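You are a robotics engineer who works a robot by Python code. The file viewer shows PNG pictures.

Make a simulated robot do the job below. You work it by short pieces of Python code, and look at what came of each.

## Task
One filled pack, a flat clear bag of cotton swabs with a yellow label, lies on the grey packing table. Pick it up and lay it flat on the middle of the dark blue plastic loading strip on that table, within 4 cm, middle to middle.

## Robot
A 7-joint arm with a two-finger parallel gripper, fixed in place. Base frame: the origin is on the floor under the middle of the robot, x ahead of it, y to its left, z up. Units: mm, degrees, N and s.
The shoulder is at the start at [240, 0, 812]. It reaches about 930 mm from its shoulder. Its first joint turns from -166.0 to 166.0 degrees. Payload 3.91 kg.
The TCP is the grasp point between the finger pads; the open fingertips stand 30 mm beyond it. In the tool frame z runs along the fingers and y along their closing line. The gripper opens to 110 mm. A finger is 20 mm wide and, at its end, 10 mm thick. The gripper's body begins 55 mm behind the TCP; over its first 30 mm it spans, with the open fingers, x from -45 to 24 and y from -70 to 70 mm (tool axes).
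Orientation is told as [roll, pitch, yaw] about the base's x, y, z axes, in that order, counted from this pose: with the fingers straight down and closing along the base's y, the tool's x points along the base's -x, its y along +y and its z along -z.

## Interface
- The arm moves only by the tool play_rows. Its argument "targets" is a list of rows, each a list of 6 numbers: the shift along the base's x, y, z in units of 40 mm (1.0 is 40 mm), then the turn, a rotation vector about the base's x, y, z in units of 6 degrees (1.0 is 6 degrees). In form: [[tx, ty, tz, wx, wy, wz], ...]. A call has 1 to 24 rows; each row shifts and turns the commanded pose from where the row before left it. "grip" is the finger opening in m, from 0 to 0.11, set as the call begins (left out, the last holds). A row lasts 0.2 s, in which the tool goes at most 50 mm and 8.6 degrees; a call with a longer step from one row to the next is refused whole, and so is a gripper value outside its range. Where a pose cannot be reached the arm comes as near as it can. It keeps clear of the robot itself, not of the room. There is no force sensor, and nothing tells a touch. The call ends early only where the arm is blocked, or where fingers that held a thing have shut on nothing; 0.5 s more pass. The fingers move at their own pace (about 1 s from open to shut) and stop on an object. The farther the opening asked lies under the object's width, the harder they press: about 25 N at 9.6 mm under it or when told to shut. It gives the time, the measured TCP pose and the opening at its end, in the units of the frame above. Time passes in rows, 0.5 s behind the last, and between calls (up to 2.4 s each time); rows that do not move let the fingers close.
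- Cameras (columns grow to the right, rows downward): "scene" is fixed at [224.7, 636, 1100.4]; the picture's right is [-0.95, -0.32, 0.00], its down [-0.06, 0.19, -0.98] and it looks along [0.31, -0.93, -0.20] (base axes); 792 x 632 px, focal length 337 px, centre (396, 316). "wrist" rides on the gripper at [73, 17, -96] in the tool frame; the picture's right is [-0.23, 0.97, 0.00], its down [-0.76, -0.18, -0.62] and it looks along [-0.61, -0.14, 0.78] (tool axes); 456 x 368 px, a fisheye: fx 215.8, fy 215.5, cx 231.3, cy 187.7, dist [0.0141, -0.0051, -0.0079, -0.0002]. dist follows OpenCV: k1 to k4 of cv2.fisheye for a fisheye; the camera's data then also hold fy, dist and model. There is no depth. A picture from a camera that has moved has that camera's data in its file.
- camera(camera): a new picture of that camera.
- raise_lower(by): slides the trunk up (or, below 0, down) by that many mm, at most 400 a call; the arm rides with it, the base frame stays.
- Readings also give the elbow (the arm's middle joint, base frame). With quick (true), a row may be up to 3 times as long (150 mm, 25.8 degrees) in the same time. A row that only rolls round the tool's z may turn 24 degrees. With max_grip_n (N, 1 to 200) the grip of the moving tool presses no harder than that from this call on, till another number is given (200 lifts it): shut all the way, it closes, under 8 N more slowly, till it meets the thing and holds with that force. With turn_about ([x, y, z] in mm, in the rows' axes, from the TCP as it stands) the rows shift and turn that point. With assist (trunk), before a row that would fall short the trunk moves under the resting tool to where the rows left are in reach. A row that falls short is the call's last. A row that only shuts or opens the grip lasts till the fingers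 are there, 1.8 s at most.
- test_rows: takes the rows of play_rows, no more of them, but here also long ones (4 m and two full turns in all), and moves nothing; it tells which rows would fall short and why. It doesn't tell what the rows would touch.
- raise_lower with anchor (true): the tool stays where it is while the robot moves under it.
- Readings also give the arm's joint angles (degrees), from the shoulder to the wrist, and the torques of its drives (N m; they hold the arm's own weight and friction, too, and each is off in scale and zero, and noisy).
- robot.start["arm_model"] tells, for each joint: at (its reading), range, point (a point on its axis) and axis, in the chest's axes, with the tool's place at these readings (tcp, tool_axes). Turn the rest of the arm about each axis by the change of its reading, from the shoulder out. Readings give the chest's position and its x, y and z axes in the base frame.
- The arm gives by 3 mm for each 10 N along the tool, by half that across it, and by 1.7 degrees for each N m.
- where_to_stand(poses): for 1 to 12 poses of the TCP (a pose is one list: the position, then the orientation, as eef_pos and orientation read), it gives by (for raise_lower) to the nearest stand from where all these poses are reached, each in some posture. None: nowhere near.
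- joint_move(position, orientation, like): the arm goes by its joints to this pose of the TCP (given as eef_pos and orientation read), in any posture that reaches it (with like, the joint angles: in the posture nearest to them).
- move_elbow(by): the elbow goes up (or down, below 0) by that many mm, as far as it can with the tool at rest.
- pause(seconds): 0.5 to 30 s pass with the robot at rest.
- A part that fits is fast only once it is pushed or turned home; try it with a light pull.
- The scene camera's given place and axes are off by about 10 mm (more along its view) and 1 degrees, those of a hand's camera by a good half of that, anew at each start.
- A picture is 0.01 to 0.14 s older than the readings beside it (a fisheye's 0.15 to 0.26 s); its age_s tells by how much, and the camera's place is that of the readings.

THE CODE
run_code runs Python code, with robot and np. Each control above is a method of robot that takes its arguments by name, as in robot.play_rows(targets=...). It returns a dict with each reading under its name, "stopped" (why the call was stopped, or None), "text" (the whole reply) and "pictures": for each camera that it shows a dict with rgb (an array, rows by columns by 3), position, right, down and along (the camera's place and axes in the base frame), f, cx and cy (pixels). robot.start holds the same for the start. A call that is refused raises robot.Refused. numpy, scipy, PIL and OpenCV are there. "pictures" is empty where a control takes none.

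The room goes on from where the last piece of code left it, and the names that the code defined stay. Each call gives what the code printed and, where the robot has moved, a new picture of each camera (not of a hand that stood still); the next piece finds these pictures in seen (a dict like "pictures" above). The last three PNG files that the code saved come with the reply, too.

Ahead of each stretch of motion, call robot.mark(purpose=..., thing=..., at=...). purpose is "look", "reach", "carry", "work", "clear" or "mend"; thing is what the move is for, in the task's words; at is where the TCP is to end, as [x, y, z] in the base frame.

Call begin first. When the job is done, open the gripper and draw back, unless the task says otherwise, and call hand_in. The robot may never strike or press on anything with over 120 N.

Request:
begin()

```text
The code runs in /workdir/runs/start0.
time_s: 0.0
eef_pos: [667.0, -0.2, 741.7]
orientation: [0.0, 0.1, 0.0]
grip_width: 110.1
joint angles: [58.0, 96.5, -73.3, 114.8, -76.8, 102.2, -120.8]
joint torques: [-0.34, 14.19, 8.17, -1.39, 0.03, -0.04, -0.17]
elbow: [456.0, -281.5, 861.8]
trunk travel left (down, up): [-327.0, 355.0]
chest position: [139.3, 0.9, 811.2]
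chest axes: [[1.0, 0.0, 0.0], [0.0, 1.0, 0.0], [0.0, 0.0, 1.0]]
at 0 s; pictures: scene, wrist
```

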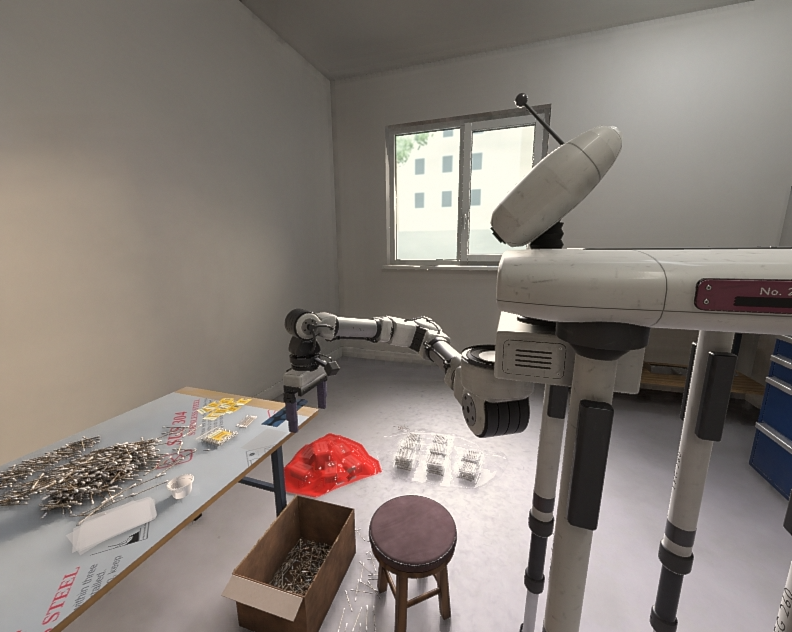

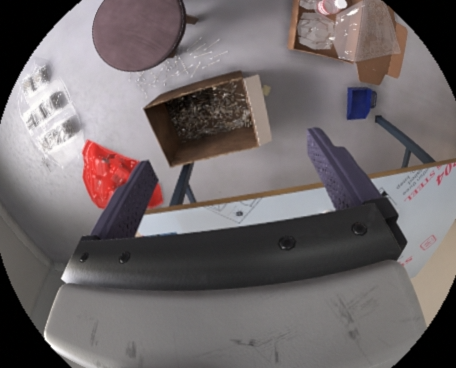

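```python
from PIL import Image
import cv2
print(robot.start.keys())
print(robot.start['arm_model'])
P=robot.start['pictures']
for k,v in P.items(): print(k,{a:b for a,b in v.items() if a!='rgb'})
sc=P['scene']
im=Image.fromarray(sc['rgb'])
im.crop((150,360,350,500)).resize((1400,980),Image.LANCZOS).save('a.png')
im.crop((0,340,400,632)).resize((1400,1022),Image.LANCZOS).save('b.png')
Image.fromarray(P['wrist']['rgb']).resize((1368,1104),Image.LANCZOS).save('c.png')
```

```text
dict_keys(['stopped', 'text', 'time_s', 'eef_pos', 'orientation', 'grip_width', 'joint angles', 'joint torques', 'elbow', 'trunk travel left (down, up)', 'chest position', 'chest axes', 'pictures', 'arm_model'])
{'at': [57.97, 96.49, -73.28, 114.82, -76.83, 102.22, -120.81], 'range': [[-164.0, 164.0], [-66.0, 124.0], [-147.0, 147.0], [2.0, 147.0], [-164.0, 164.0], [-115.0, 115.0], [-172.0, 172.0]], 'point': [[100.0, 0.0, 100.0], [100.0, 0.0, 0.0], [156.9, -91.0, 12.2], [317.8, -284.3, 50.7], [404.0, -206.7, 83.0], [526.4, -1.1, 134.9], [526.4, -1.1, 64.9]], 'axis': [[0.0, 0.0, -1.0], [-0.8477, -0.5304, 0.0], [0.527, -0.8423, 0.113], [-0.3013, -0.0609, 0.9516], [0.5001, 0.8396, 0.212], [-0.8592, 0.5117, 0.0001], [0.0001, 0.0004, -1.0]], 'slides': [False, False, False, False, False, False, False], 'tcp': [526.5, -1.0, -70.1], 'tool_axes': [[-1.0, -0.0005, -0.0001], [-0.0005, 1.0, 0.0004], [0.0001, 0.0004, -1.0]]}
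scene {'position': array([ 224.7,  636. , 1100.4]), 'right': array([-0.9488, -0.3159,  0.    ]), 'down': array([-0.0629,  0.1889, -0.98  ]), 'along': array([ 0.3096, -0.9298, -0.1991]), 'f': 336.8, 'cx': 396.0, 'cy': 316.0, 'age_s': 0.02}
wrist {'position': array([592.7,  15.9, 837.3]), 'right': array([ 2.277e-01,  9.738e-01, -3.000e-04]), 'down': array([ 0.7605, -0.1777,  0.6245]), 'along': array([ 0.608 , -0.1425, -0.781 ]), 'f': 215.8, 'cx': 231.3, 'cy': 187.7, 'fy': 215.5, 'dist': array([ 0.0141, -0.0051, -0.0079, -0.0002]), 'model': 'fisheye', 'age_s': 0.19}
at 0 s; pictures: a.png, b.png, c.png
```

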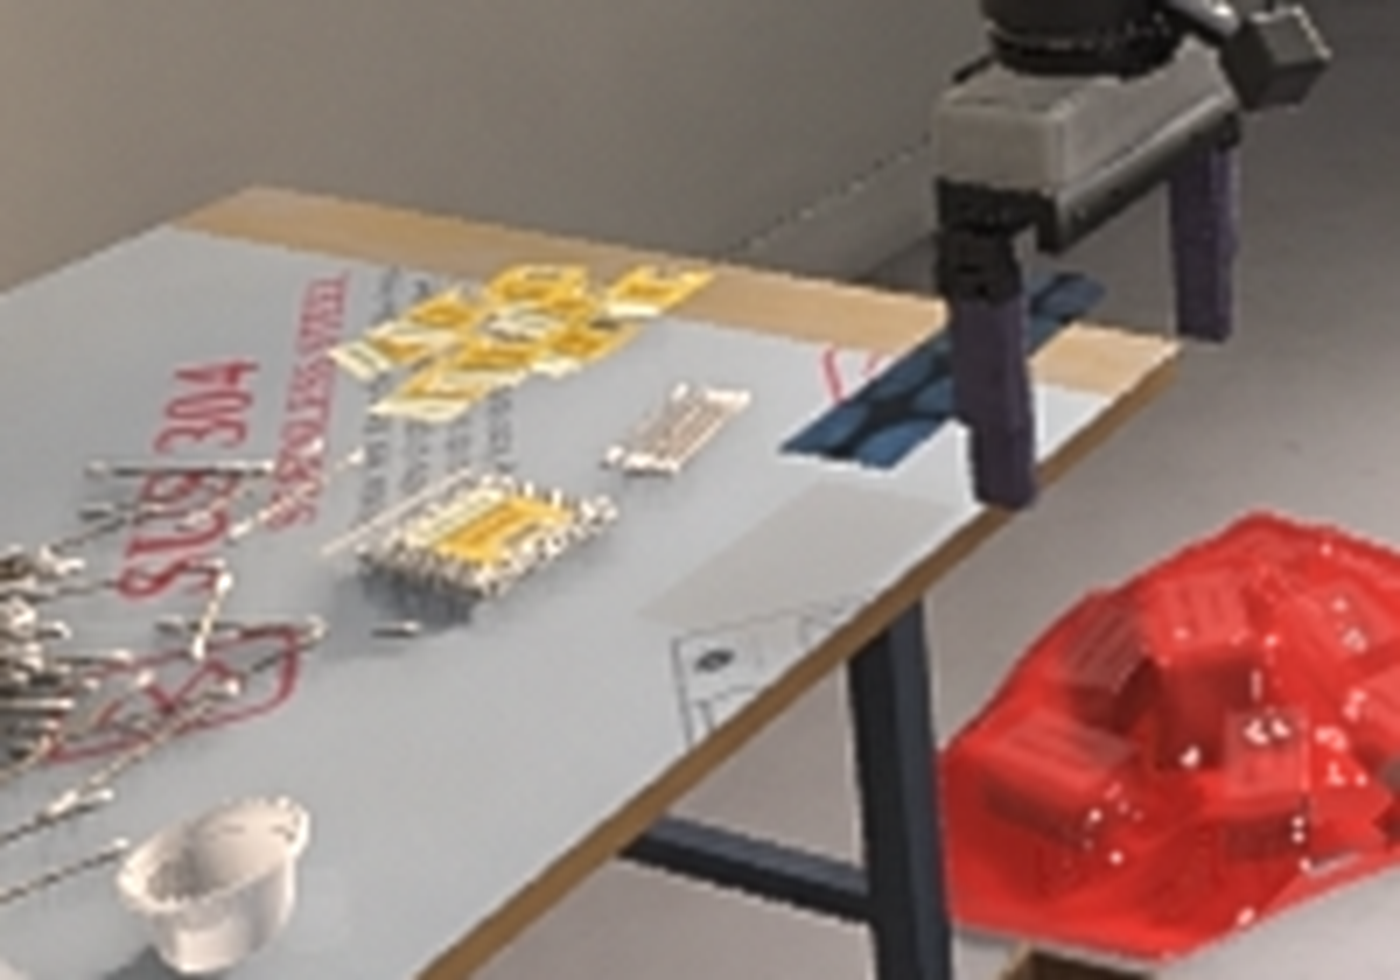

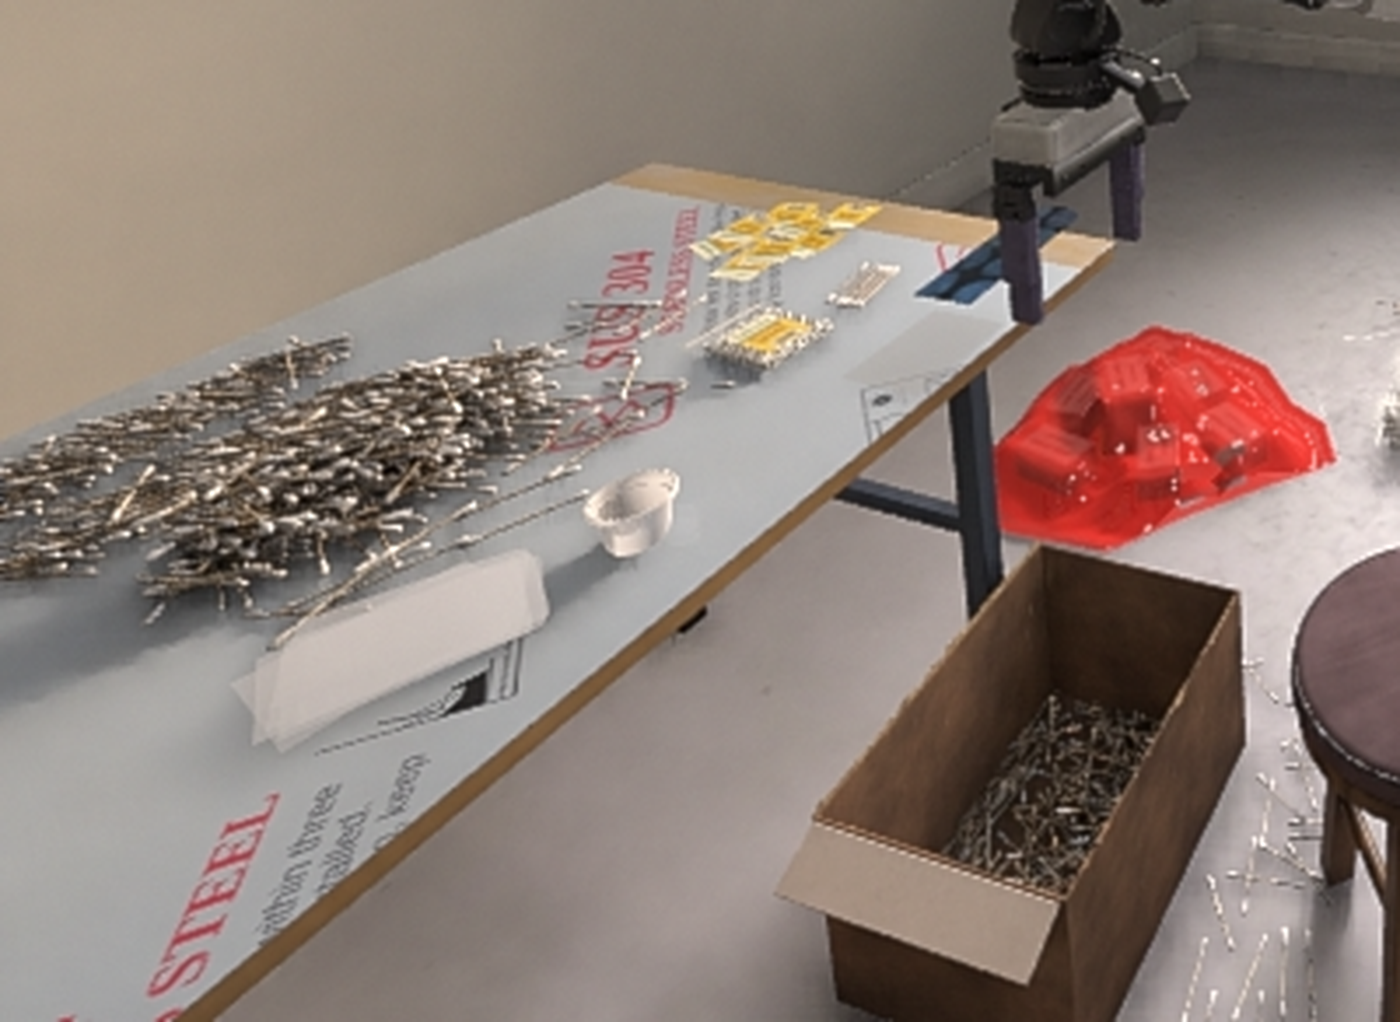

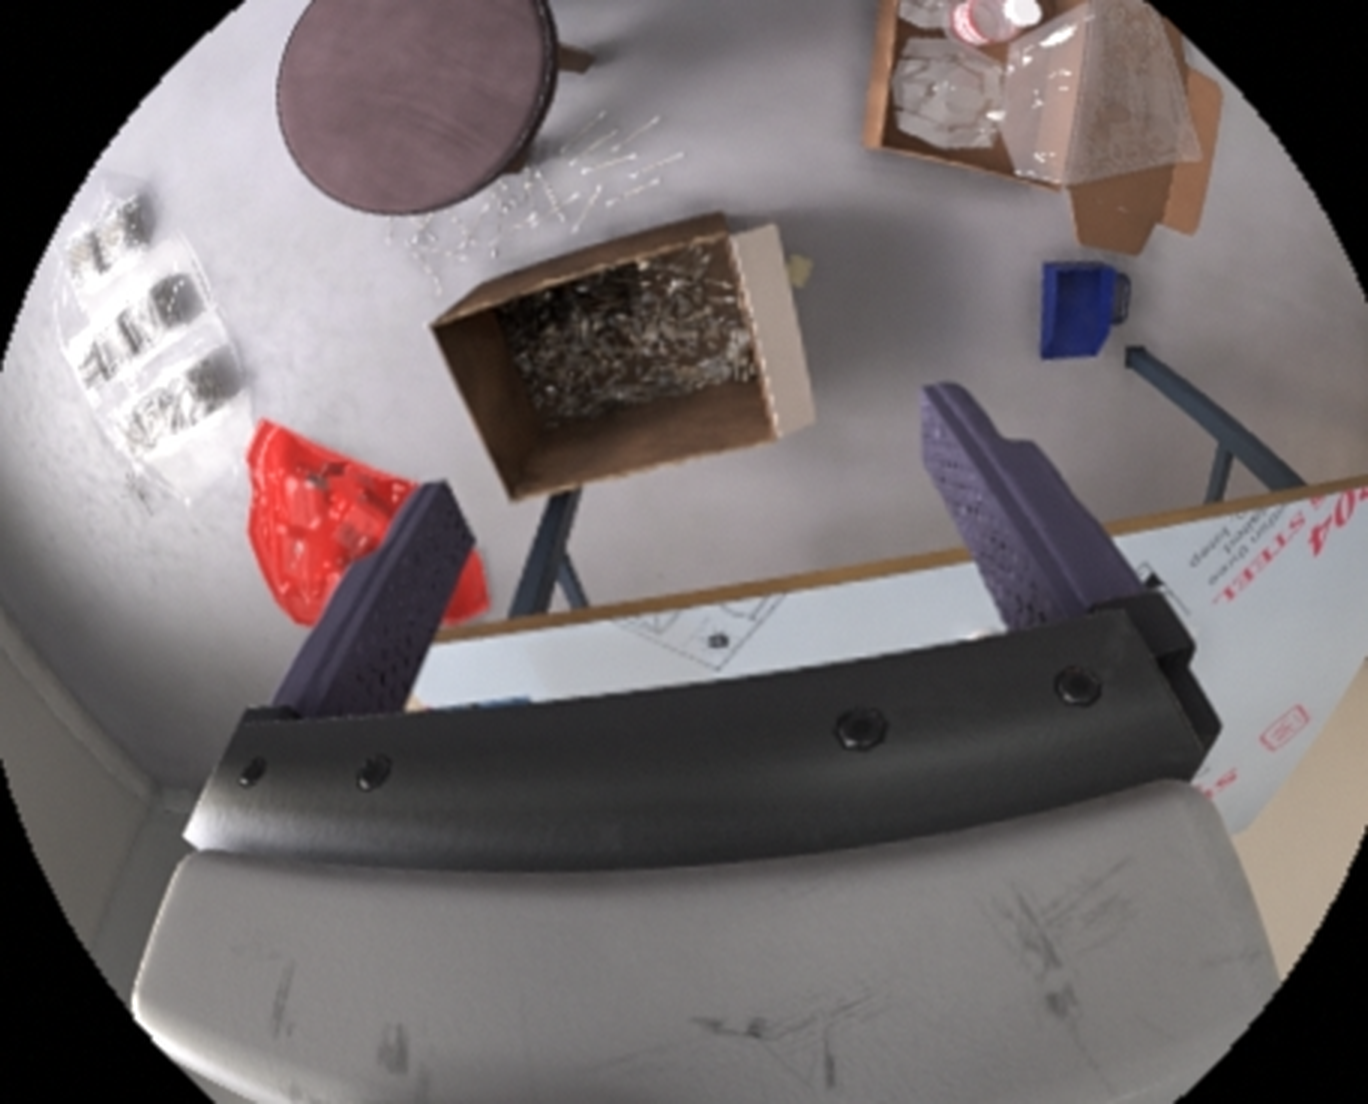

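```python
def ray(c,u,v):
    if c.get('model')=='fisheye':
        x=(u-c['cx'])/c['f']; y=(v-c['cy'])/c['fy']
        td=np.hypot(x,y); t=td; k=c['dist']
        for i in range(30):
            t=t-(t*(1+k[0]*t**2+k[1]*t**4+k[2]*t**6+k[3]*t**8)-td)/(1+3*k[0]*t**2+5*k[1]*t**4+7*k[2]*t**6+9*k[3]*t**8)
        s=np.sin(t)/max(td,1e-9)
        d=x*s*c['right']+y*s*c['down']+np.cos(t)*c['along']
    else:
        d=(u-c['cx'])/c['f']*c['right']+(v-c['cy'])/c['f']*c['down']+c['along']
    return np.array(c['position'],float),d/np.linalg.norm(d)
def proj(c,p):
    p=np.asarray(p,float)-c['position']
    x=p@c['right'];y=p@c['down'];z=p@c['along']
    if c.get('model')=='fisheye':
        r=np.hypot(x,y);t=np.arctan2(r,z);k=c['dist']
        td=t*(1+k[0]*t**2+k[1]*t**4+k[2]*t**6+k[3]*t**8)
        return np.stack([c['cx']+c['f']*td*x/r,c['cy']+c['fy']*td*y/r],-1)
    return np.stack([c['cx']+c['f']*x/z,c['cy']+c['f']*y/z],-1)
def onz(c,u,v,z):
    o,d=ray(c,u,v); return o+d*(z-o[2])/d[2]
def tri(*rs):
    A=np.zeros((3,3));b=np.zeros(3)
    for o,d in rs:
        M=np.eye(3)-np.outer(d,d);A+=M;b+=M@o
    p=np.linalg.solve(A,b)
    return p,[np.linalg.norm(np.cross(p-o,d)) for o,d in rs]
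w0=P['wrist']
A=lambda x,y:(150+x/7,360+y/7)
print('dot',tri(ray(sc,*A(712,660)),ray(w0,718/3,640/3)))
print('corner',tri(ray(sc,*A(672,638)),ray(w0,718/3,670/3)))
print('box corner',tri(ray(sc,1036/3.5,340+546/3.5),ray(w0,513/3,499/3)))
print('box corner',tri(ray(sc,1240/3.5,340+592/3.5),ray(w0,433/3,325/3)))
for y in (-60,60): print('finger',proj(sc,[667,y,712]),(proj(sc,[667,y,712])-[150,360])*7,proj(w0,[667,y,712])*3)
for z in (500,550,600):
    print(z,'pack',onz(sc,*A(490,530),z+15),'strip',onz(sc,*A(780,448),z),onz(sc,*A(890,466),z),onz(sc,*A(1105,285),z),onz(sc,*A(1065,270),z))
```

```text
dot (array([879.44573819, -37.49751664, 540.07095322]), [np.float64(7.767921294386713), np.float64(7.76792129438667)])
corner (array([903.35464506, -42.35876206, 542.92196759]), [np.float64(8.58517768576691), np.float64(8.58517768576699)])
box corner (array([ 946.37074995, -301.69614353,  177.8710829 ]), [np.float64(8.867655352481938), np.float64(8.867655352481997)])
box corner (array([ 710.89918221, -315.03692298,  169.46402262]), [np.float64(9.7633080687386), np.float64(9.763308068738423)])
finger [317.88533467 402.5401028 ] [1175.19734271  297.78071959] [464.1636572  529.83981377]
finger [289.23470923 425.59913014] [974.64296458 459.19391098] [958.37789759 432.67129538]
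500 pack [1062.05413522 -109.95221142  515.        ] strip [1006.5934352  -232.99597702  500.        ] [ 943.77579572 -235.84040965  500.        ] [ 955.11128286 -441.40508483  500.        ] [ 988.02173681 -451.01318205  500.        ]
550 pack [990.53430816 -46.23917662 565.        ] strip [ 941.47905851 -160.62789099  550.        ] [ 883.89273479 -163.23544549  550.        ] [ 894.28422733 -351.68114372  550.        ] [ 924.45397059 -360.4890996   550.        ]
600 pack [919.0144811   17.47385818 615.        ] strip [876.36468183 -88.25980496 600.        ] [824.00967385 -90.63048133 600.        ] [ 833.45717179 -261.95720261  600.        ] [ 860.88620436 -269.96501715  600.        ]
at 0 s; pictures: none, as the robot has not moved
```

```python
from PIL import ImageDraw
def crop(c,box,s,pts=(),name='a.png',lines=()):
    im=Image.fromarray(c['rgb']).crop(box).resize((int((box[2]-box[0])*s),int((box[3]-box[1])*s)),Image.BICUBIC)
    d=ImageDraw.Draw(im)
    for p in pts:
        q=(proj(c,p)-box[:2])*s
        d.ellipse([q[0]-3,q[1]-3,q[0]+3,q[1]+3],outline=(0,255,0))
    for L in lines:
        L=np.array(L,float)
        for a,b in zip(L[:-1],L[1:]):
            q=(proj(c,np.linspace(a,b,12))-box[:2])*s
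            d.line([tuple(x) for x in q],fill=(0,255,0))
    im.save(name)
def avg(cam,n=6):
    ps=[robot.camera(camera=cam)['pictures'][cam] for i in range(n)]
    c=dict(ps[-1]); c['rgb']=np.mean([p['rgb'].astype(float) for p in ps],0).round().astype(np.uint8); return c
tips=[[667+x,y,711.7] for x in(-10,10) for y in(-65,-55,55,65)]
crop(sc,(270,340,350,440),11,tips,'a.png')
crop(w0,(80,110,410,260),4.5,tips,'b.png')
crop(sc,(190,390,320,460),11,[],'c.png')
```

```text
at 0 s; pictures: a.png, b.png, c.png
```

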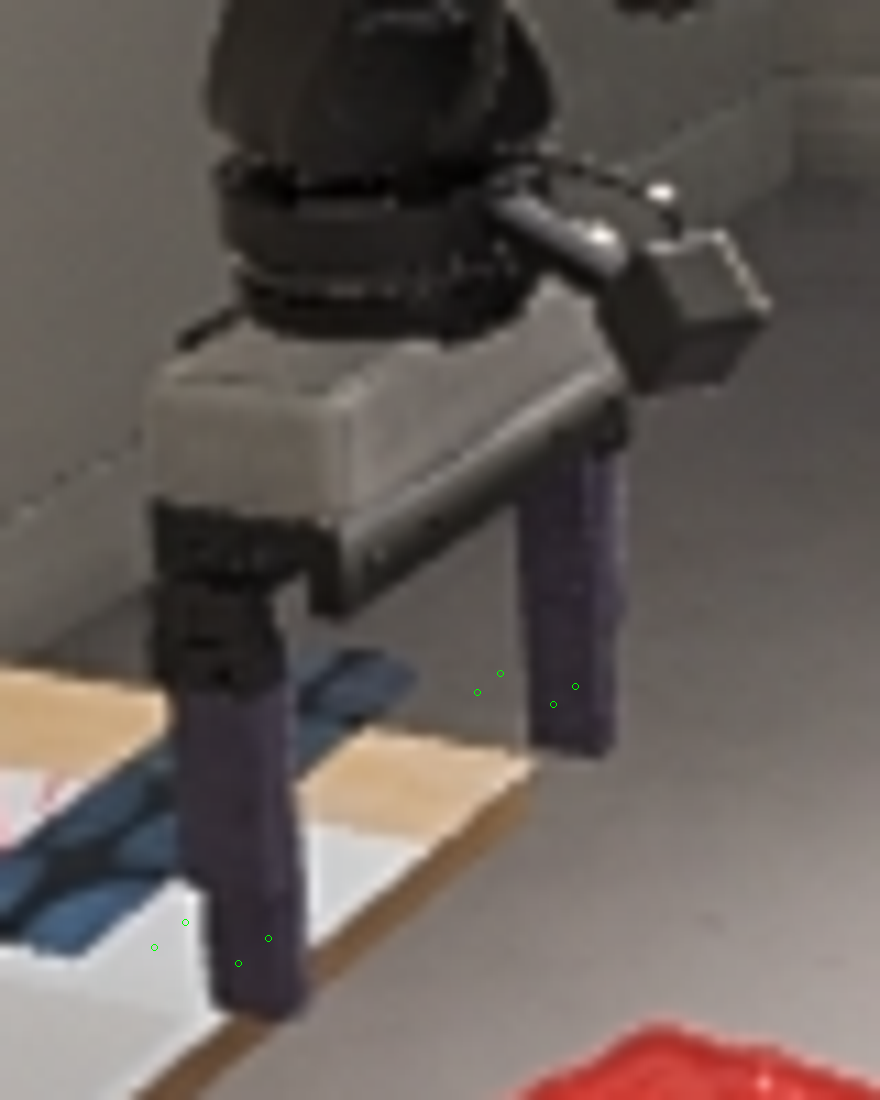

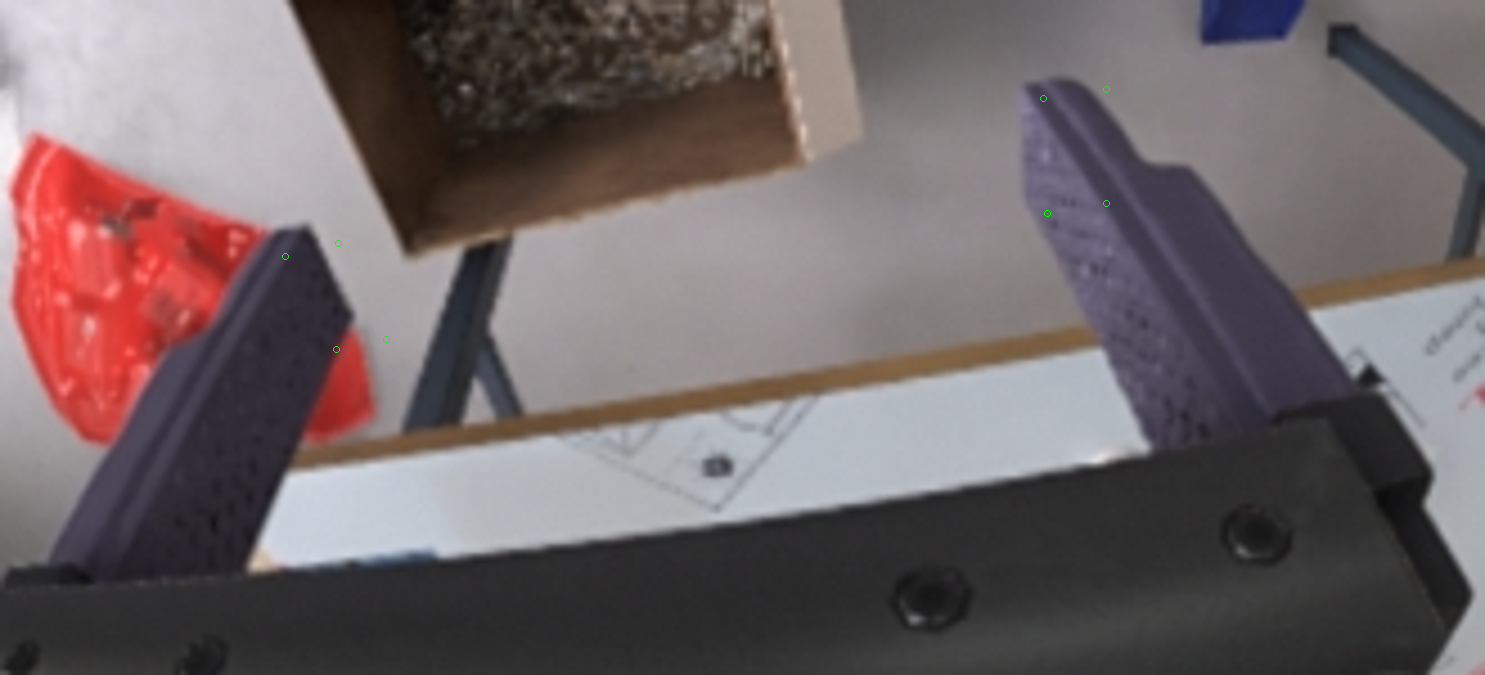

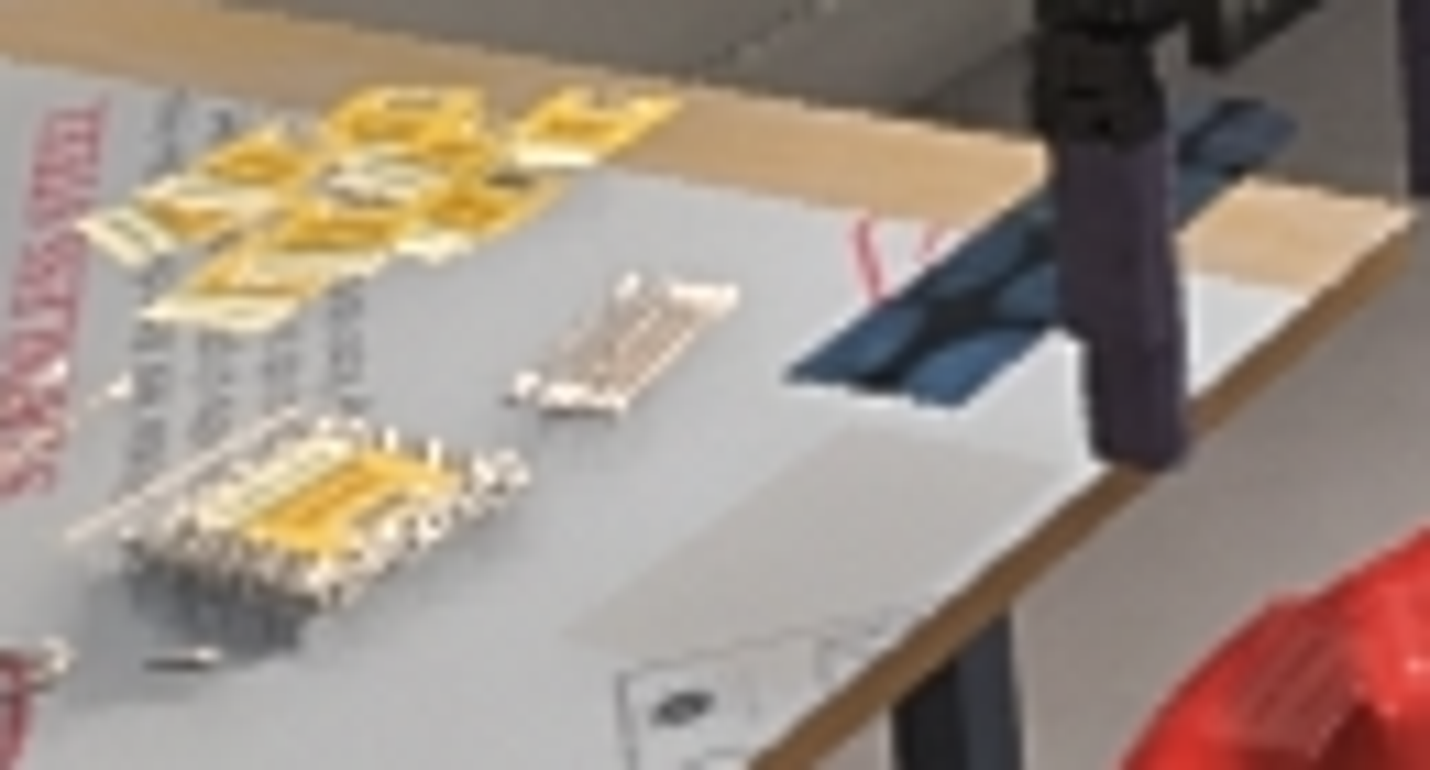

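```python
from scipy.spatial.transform import Rotation as Rot
from scipy.optimize import least_squares
R0=np.diag([-1.,1,-1])
def Rtool(o): return Rot.from_euler('xyz',o,degrees=True).as_matrix()@R0
def ori(R): return Rot.from_matrix(R@R0).as_euler('xyz',degrees=True)
def corr(c,x):
    c=dict(c); M=np.stack([c['right'],c['down'],c['along']],1)
    c['position']=c['position']+M@x[:3]
    M=M@Rot.from_rotvec(np.radians(x[3:6])).as_matrix()
    c['right'],c['down'],c['along']=M.T; return c
cams={'s':sc,'w0':w0}
T0=np.array(robot.start['eef_pos']);RT0=Rtool(robot.start['orientation'])
def tp(x,y,T=T0,R=RT0): return T+R@np.array([-x,y,30.])
a_=lambda x,y:(270+x/11,340+y/11)
b_=lambda x,y:(80+x/4.5,110+y/4.5)
c_=lambda x,y:(190+x/11,390+y/11)
known=[('s',tp(10,65),a_(212,1010),.7),('s',tp(-10,65),a_(288,1024),.7),('s',tp(-10,55),a_(310,1000),.7),('s',tp(10,-55),a_(529,748),.7),('s',tp(-10,-55),a_(602,759),.7),
('w0',tp(-10,-55),b_(305,226),1),('w0',tp(10,-55),b_(354,319),1),('w0',tp(-10,55),b_(1021,87),1),('w0',tp(10,55),b_(1025,201),1)]
feats={'dot':([('s',c_(683,707)),('w0',b_(717,466))],'T'),
'cor':([('s',c_(620,675)),('w0',b_(717,510))],'T'),
'stripn':([('s',c_(965,407)),('w0',b_(436,550))],'T'),
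'b1':([('s',(1036/3.5,340+546/3.5)),('w0',b_(410,258))],None),
'b2':([('s',(1240/3.5,340+592/3.5)),('w0',(433/3,325/3))],None),
'b3':([('s',(1030/3.5,340+982/3.5)),('w0',(775/3,226/3))],None),
'b4':([('s',(776/3.5,340+892/3.5)),('w0',b_(863,138))],None),
}
def bundle(verbose=True):
    names=list(feats)
    p0=[tri(*[ray(cams[k],*uv) for k,uv in feats[n][0]])[0] for n in names]
    x0=np.r_[np.zeros(12),540,np.ravel(p0)]
    def cc(x): return {k:corr(c,x[:6] if k[0]=='s' else x[6:12]) for k,c in cams.items()}
    def f(x):
        C=cc(x); r=list(x[:12]/np.array([7,7,12,.7,.7,.7,4,4,6,.45,.45,.45]))
        for k,p,uv,s in known: r+=list((proj(C[k],p)-uv)/s)
        for i,n in enumerate(names):
            p=x[13+3*i:16+3*i]
            for k,uv in feats[n][0]: r+=list((proj(C[k],p)-uv)/.6)
            if feats[n][1]=='T': r.append((p[2]-x[12])/1.)
        return np.array(r)
    s=least_squares(f,x0); cov=np.linalg.inv(s.jac.T@s.jac); sd=np.sqrt(np.diag(cov))
    C=cc(s.x)
    if verbose:
        print('cost',s.cost,'cal',s.x[:12].round(2),'table',s.x[12].round(1),'+-',sd[12].round(1))
        for i,n in enumerate(names):
            p=s.x[13+3*i:16+3*i]; print(n,p.round(1),sd[13+3*i:16+3*i].round(1),[(k,(proj(C[k],p)-uv).round(1).tolist()) for k,uv in feats[n][0]])
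        print([(k,(proj(C[k],p)-uv).round(1).tolist()) for k,p,uv,_ in known])
    return s.x,C
X,C=bundle(); zt=X[12]
np.set_printoptions(suppress=True,precision=1)
for n,uv,h in [('pack FL',(120,535),18),('pack NL',(320,590),18),('pack NR',(530,465),18),('pack FR',(330,420),18),('pack NL bot',(320,612),0),('flap',(65,540),10),('flap',(295,408),10),('strip',(783,378),2),('strip',(965,407),2),('strip',(1300,122),2),('strip',(1230,98),2),('tablecorner',(1412,210),0)]:
    print(n,onz(C['s'],*c_(*uv),zt+h))
```

```text
cost 8.927774274718743 cal [ 0.93 -5.86  9.49  0.05 -0.69  0.94  5.28  1.96  2.04 -0.03 -0.22 -0.64] table 555.1 +- 3.7
dot [880.4 -31.2 554.9] [3.9 2.2 3.6] [('s', [0.4, 0.0]), ('w0', [0.2, 0.3])]
cor [906.3 -36.8 555.1] [4.3 2.4 3.7] [('s', [0.1, 0.0]), ('w0', [0.0, 0.1])]
stripn [ 907.6 -170.9  555.4] [4.7 4.  3.8] [('s', [-0.5, 0.3]), ('w0', [-0.3, -0.2])]
b1 [ 953.5 -290.2  201.1] [ 9.5 10.2 13.7] [('s', [0.1, 0.0]), ('w0', [0.1, 0.1])]
b2 [ 717.4 -296.4  202.1] [ 4.8  8.2 11.3] [('s', [-0.3, 0.1]), ('w0', [-0.2, -0.2])]
b3 [709.5  68.2 183.5] [4.2 3.4 8.6] [('s', [-0.3, -0.0]), ('w0', [-0.2, -0.3])]
b4 [935.2  76.3 186. ] [6.6 3.8 9.5] [('s', [0.1, 0.1]), ('w0', [0.1, 0.1])]
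[('s', [-0.7, 0.0]), ('s', [0.1, 0.2]), ('s', [0.9, 0.0]), ('s', [-0.1, -0.4]), ('s', [0.2, -0.4]), ('w0', [0.5, -0.1]), ('w0', [0.5, 1.0]), ('w0', [-0.3, -0.8]), ('w0', [-0.1, 0.1])]
pack FL [1058.4  -26.2  573.1]
pack NL [986.2 -21.9 573.1]
pack NR [979.9 -86.3 573.1]
pack FR [1052.   -88.5  573.1]
pack NL bot [1003.6  -35.9  555.1]
flap [1083.1  -29.7  565.1]
flap [1079.5 -101.4  565.1]
strip [ 967.2 -168.1  557.1]
strip [ 905.1 -170.1  557.1]
strip [ 916.8 -358.   557.1]
strip [ 950.4 -367.   557.1]
tablecorner [ 848.7 -317.1  555.1]
at 0 s; pictures: none, as the robot has not moved
```

```python
cur_p=T0.copy(); cur_R=RT0.copy()
def rows_from(ps,Rs):
    return [list(map(float,np.r_[(ps[i+1]-ps[i])/40,np.degrees(Rot.from_matrix(Rs[i+1]@Rs[i].T).as_rotvec())/6])) for i in range(len(ps)-1)]
def line(p,o,n,p0=None,Ra=None):
    p0=cur_p if p0 is None else np.array(p0,float); Ra=cur_R if Ra is None else Ra
    t=np.linspace(0,1,n+1); s=3*t**2-2*t**3
    rv=Rot.from_matrix(Rtool(o)@Ra.T).as_rotvec()
    return rows_from([p0+(np.array(p)-p0)*k for k in s],[Rot.from_rotvec(rv*k).as_matrix()@Ra for k in s])
for pit in (0,-15,-22,-28):
    o=[0,pit,0]; z=Rtool(o)[:,2]
    g=np.array([1025,-60,565])-22*z; pre=g-100*z
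    r=line(pre,o,12)+line(g,o,5,pre,Rtool(o))
    print(pit,g,pre,robot.test_rows(targets=r)['text'],'\n')
```

```text
0 [1025.  -60.  587.] [1025.  -60.  687.] would fall short: row 9, 10, 11, 12 (row 9: joint 7 at its end (1 is at the shoulder); short by 15.0 mm and 0.0 degrees; no clear posture reaches the last pose from here; with assist the robot looks for a place from which the rows are in reach) 

-15 [1019.3  -60.   586.3] [993.4 -60.  682.8] would fall short: row 16 (row 16: joint 7 at its end (1 is at the shoulder); short by 13.0 mm and 0.0 degrees; no clear posture reaches the last pose from here; it does with the tool turned by [0.0, -30.0, 0.0] degrees about the base axes; with assist the robot looks for a place from which the rows are in reach) 

-22 [1016.8  -60.   585.4] [979.3 -60.  678.1] every row is in reach 

-28 [1014.7  -60.   584.4] [967.7 -60.  672.7] every row is in reach
at 0 s; pictures: scene, wrist
```

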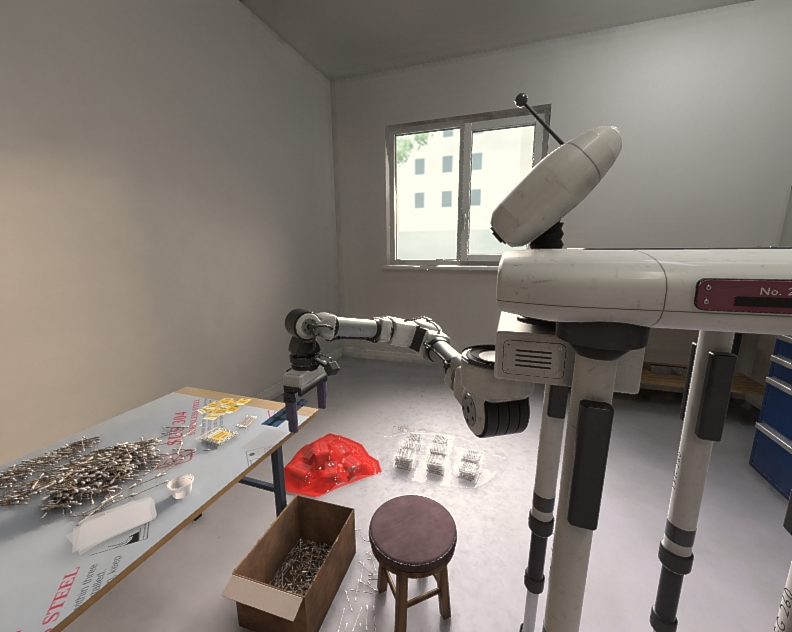

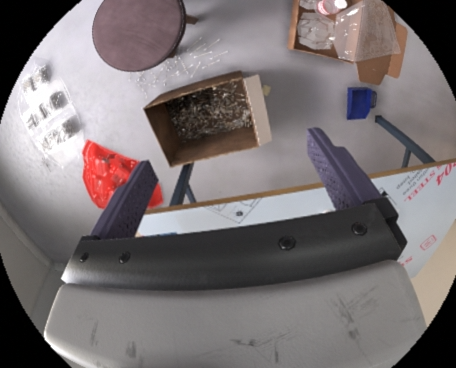

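```python
for pit in (-25,):
  for yaw in (-8,0,8):
    o=[0,pit,yaw]; R=Rtool(o); z=R[:,2]
    g=np.array([1030,-60,565])-22*z; pre=g-100*z
    pl=np.array([935,-268,567])-22*z
    r=line(pre,o,10)+line(g,o,4,pre,R)+line(g+[-10,0,60],o,2,g,R)+line(pl+[0,0,60],o,5,g+[-10,0,60],R)+line(pl,o,2,pl+[0,0,60],R)
    print(pit,yaw,g,pre,robot.test_rows(targets=r)['text'],'\n')
```

```text
-25 -8 [1020.8  -58.7  584.9] [978.9 -52.8 675.6] every row is in reach 

-25 0 [1020.7  -60.   584.9] [978.4 -60.  675.6] would fall short: row 21, 22 (row 21: joint 7 at its end (1 is at the shoulder); short by 4.0 mm and 0.0 degrees; another posture of the arm reaches the last pose; with assist the robot looks for a place from which the rows are in reach) 

-25 8 [1020.8  -61.3  584.9] [978.9 -67.2 675.6] would fall short: row 19, 20, 21, 22, 23 (row 19: joint 7 at its end (1 is at the shoulder); short by 65.0 mm and 0.0 degrees; another posture of the arm reaches the last pose; with assist the robot looks for a place from which the rows are in reach)
at 0 s; pictures: scene, wrist
```

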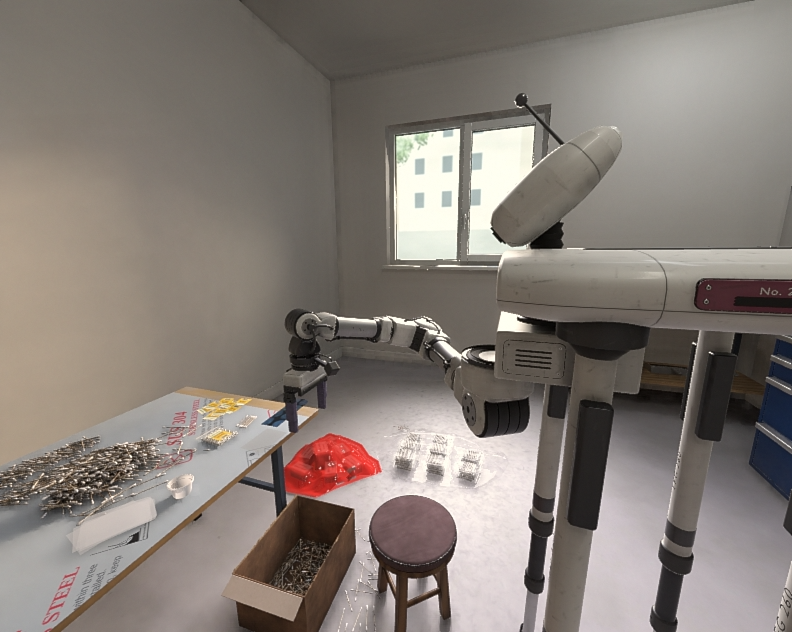

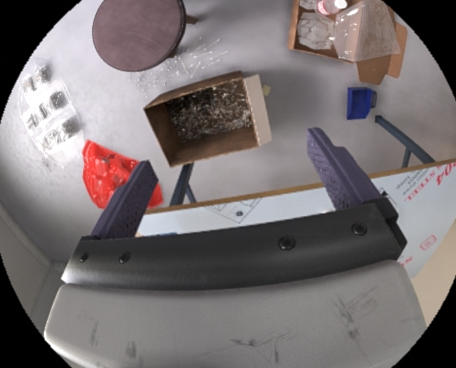

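```python
for pit in (-28,-30):
  for yaw,y2 in ((0,0),(5,0),(8,-5),(12,-5)):
    o=[0,pit,yaw]; o2=[0,pit,y2]; R=Rtool(o); z=R[:,2]
    g=np.array([1030,-60,565])-22*z; pre=g-100*z
    pl=np.array([935,-268,567])-22*z
    r=line(pre,o,10)+line(g,o,4,pre,R)+line(g+[-10,0,60],o,2,g,R)+line(pl+[0,0,60],o2,5,g+[-10,0,60],R)+line(pl,o2,2,pl+[0,0,60],Rtool(o2))
    print(pit,yaw,y2,g,pre,robot.test_rows(targets=r)['text'],'\n')
```

```text
-28 0 0 [1019.7  -60.   584.4] [972.7 -60.  672.7] every row is in reach 

-28 5 0 [1019.7  -60.9  584.4] [972.9 -65.  672.7] every row is in reach 

-28 8 -5 [1019.8  -61.4  584.4] [973.3 -68.  672.7] every row is in reach 

-28 12 -5 [1019.9  -62.1  584.4] [974.  -71.9 672.7] would fall short: row 13, 14, 15, 16 (row 13: joint 7 at its end (1 is at the shoulder); short by 6.0 mm and 0.0 degrees; another posture of the arm reaches the last pose; with assist the robot looks for a place from which the rows are in reach) 

-30 0 0 [1019.   -60.   584.1] [969.  -60.  670.7] every row is in reach 

-30 5 0 [1019.   -61.   584.1] [969.2 -65.3 670.7] every row is in reach 

-30 8 -5 [1019.1  -61.5  584.1] [969.6 -68.5 670.7] every row is in reach 

-30 12 -5 [1019.2  -62.3  584.1] [970.3 -72.7 670.7] would fall short: row 14 (row 14: joint 7 at its end (1 is at the shoulder); short by 5.0 mm and 0.0 degrees; another posture of the arm reaches the last pose; with assist the robot looks for a place from which the rows are in reach)
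at 0 s; pictures: scene, wrist
```

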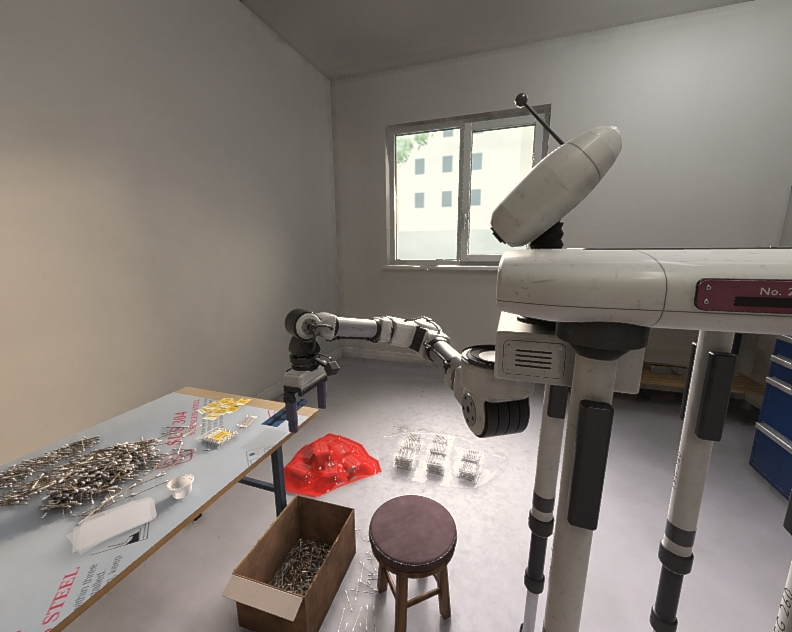

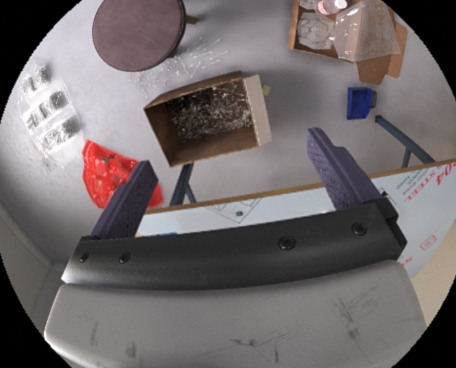

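```python
def play(rows,p,o,**k):
    global cur_p,cur_R
    r=robot.play_rows(targets=rows,**k); print(r['text'])
    if r['stopped'] is None: cur_p=np.array(p,float); cur_R=Rtool(o)
    else: cur_p=np.array(r['eef_pos']); cur_R=Rtool(r['orientation'])
    return r
pre=[968,-60,673]; o=[0,-28,0]
robot.mark(purpose='reach',thing='filled pack of cotton swabs',at=pre)
r1=play(line(pre,o,12),pre,o,grip=0.095)
```

```text
time_s: 3.0
eef_pos: [967.7, -61.4, 672.0]
orientation: [0.1, -28.0, 0.1]
grip_width: 94.8
joint angles: [39.8, 92.0, -86.3, 68.3, -103.2, 69.6, -149.5]
joint torques: [-0.03, 20.45, 8.46, -0.03, -0.34, -0.55, -0.09]
elbow: [540.0, -205.4, 825.8]
joints allow a turn about the tool's z of: [340.0, -20.0]
trunk travel left (down, up): [-327.0, 355.0]
chest position: [139.3, 0.8, 811.3]
chest axes: [[1.0, 0.0001, 0.0001], [-0.0001, 1.0, 0.0001], [-0.0001, -0.0001, 1.0]]
at 3 s; pictures: scene, wrist
```

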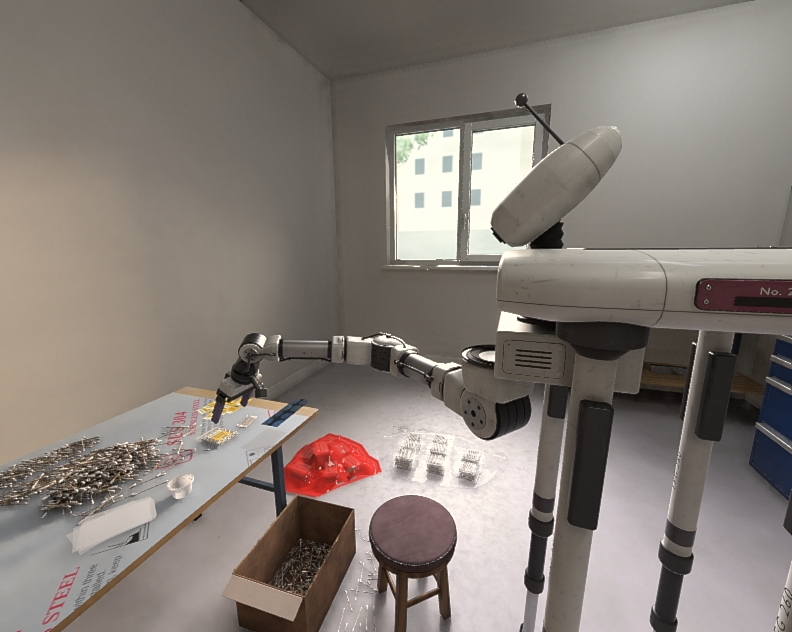

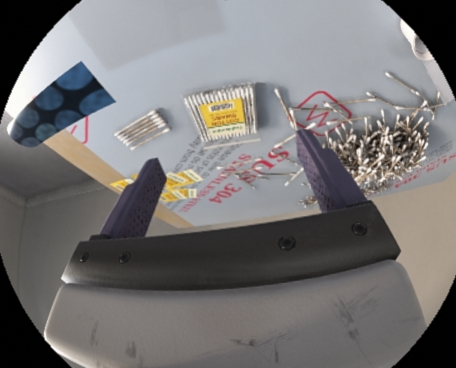

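```python
w1=avg('wrist',4); s1=avg('scene',4)
rr=robot.camera(camera='wrist'); print(rr['text'], w1['position'], seen['wrist']['position'])
crop(w1,(160,65,300,165),10,[],'a.png')
crop(w1,(0,0,230,190),6,[],'b.png')
crop(s1,(190,380,330,460),11,[],'c.png')
```

```text
taken [857.4 -45.2 721.2] [857.4 -45.2 721.2]
at 3 s; pictures: a.png, b.png, c.png
```

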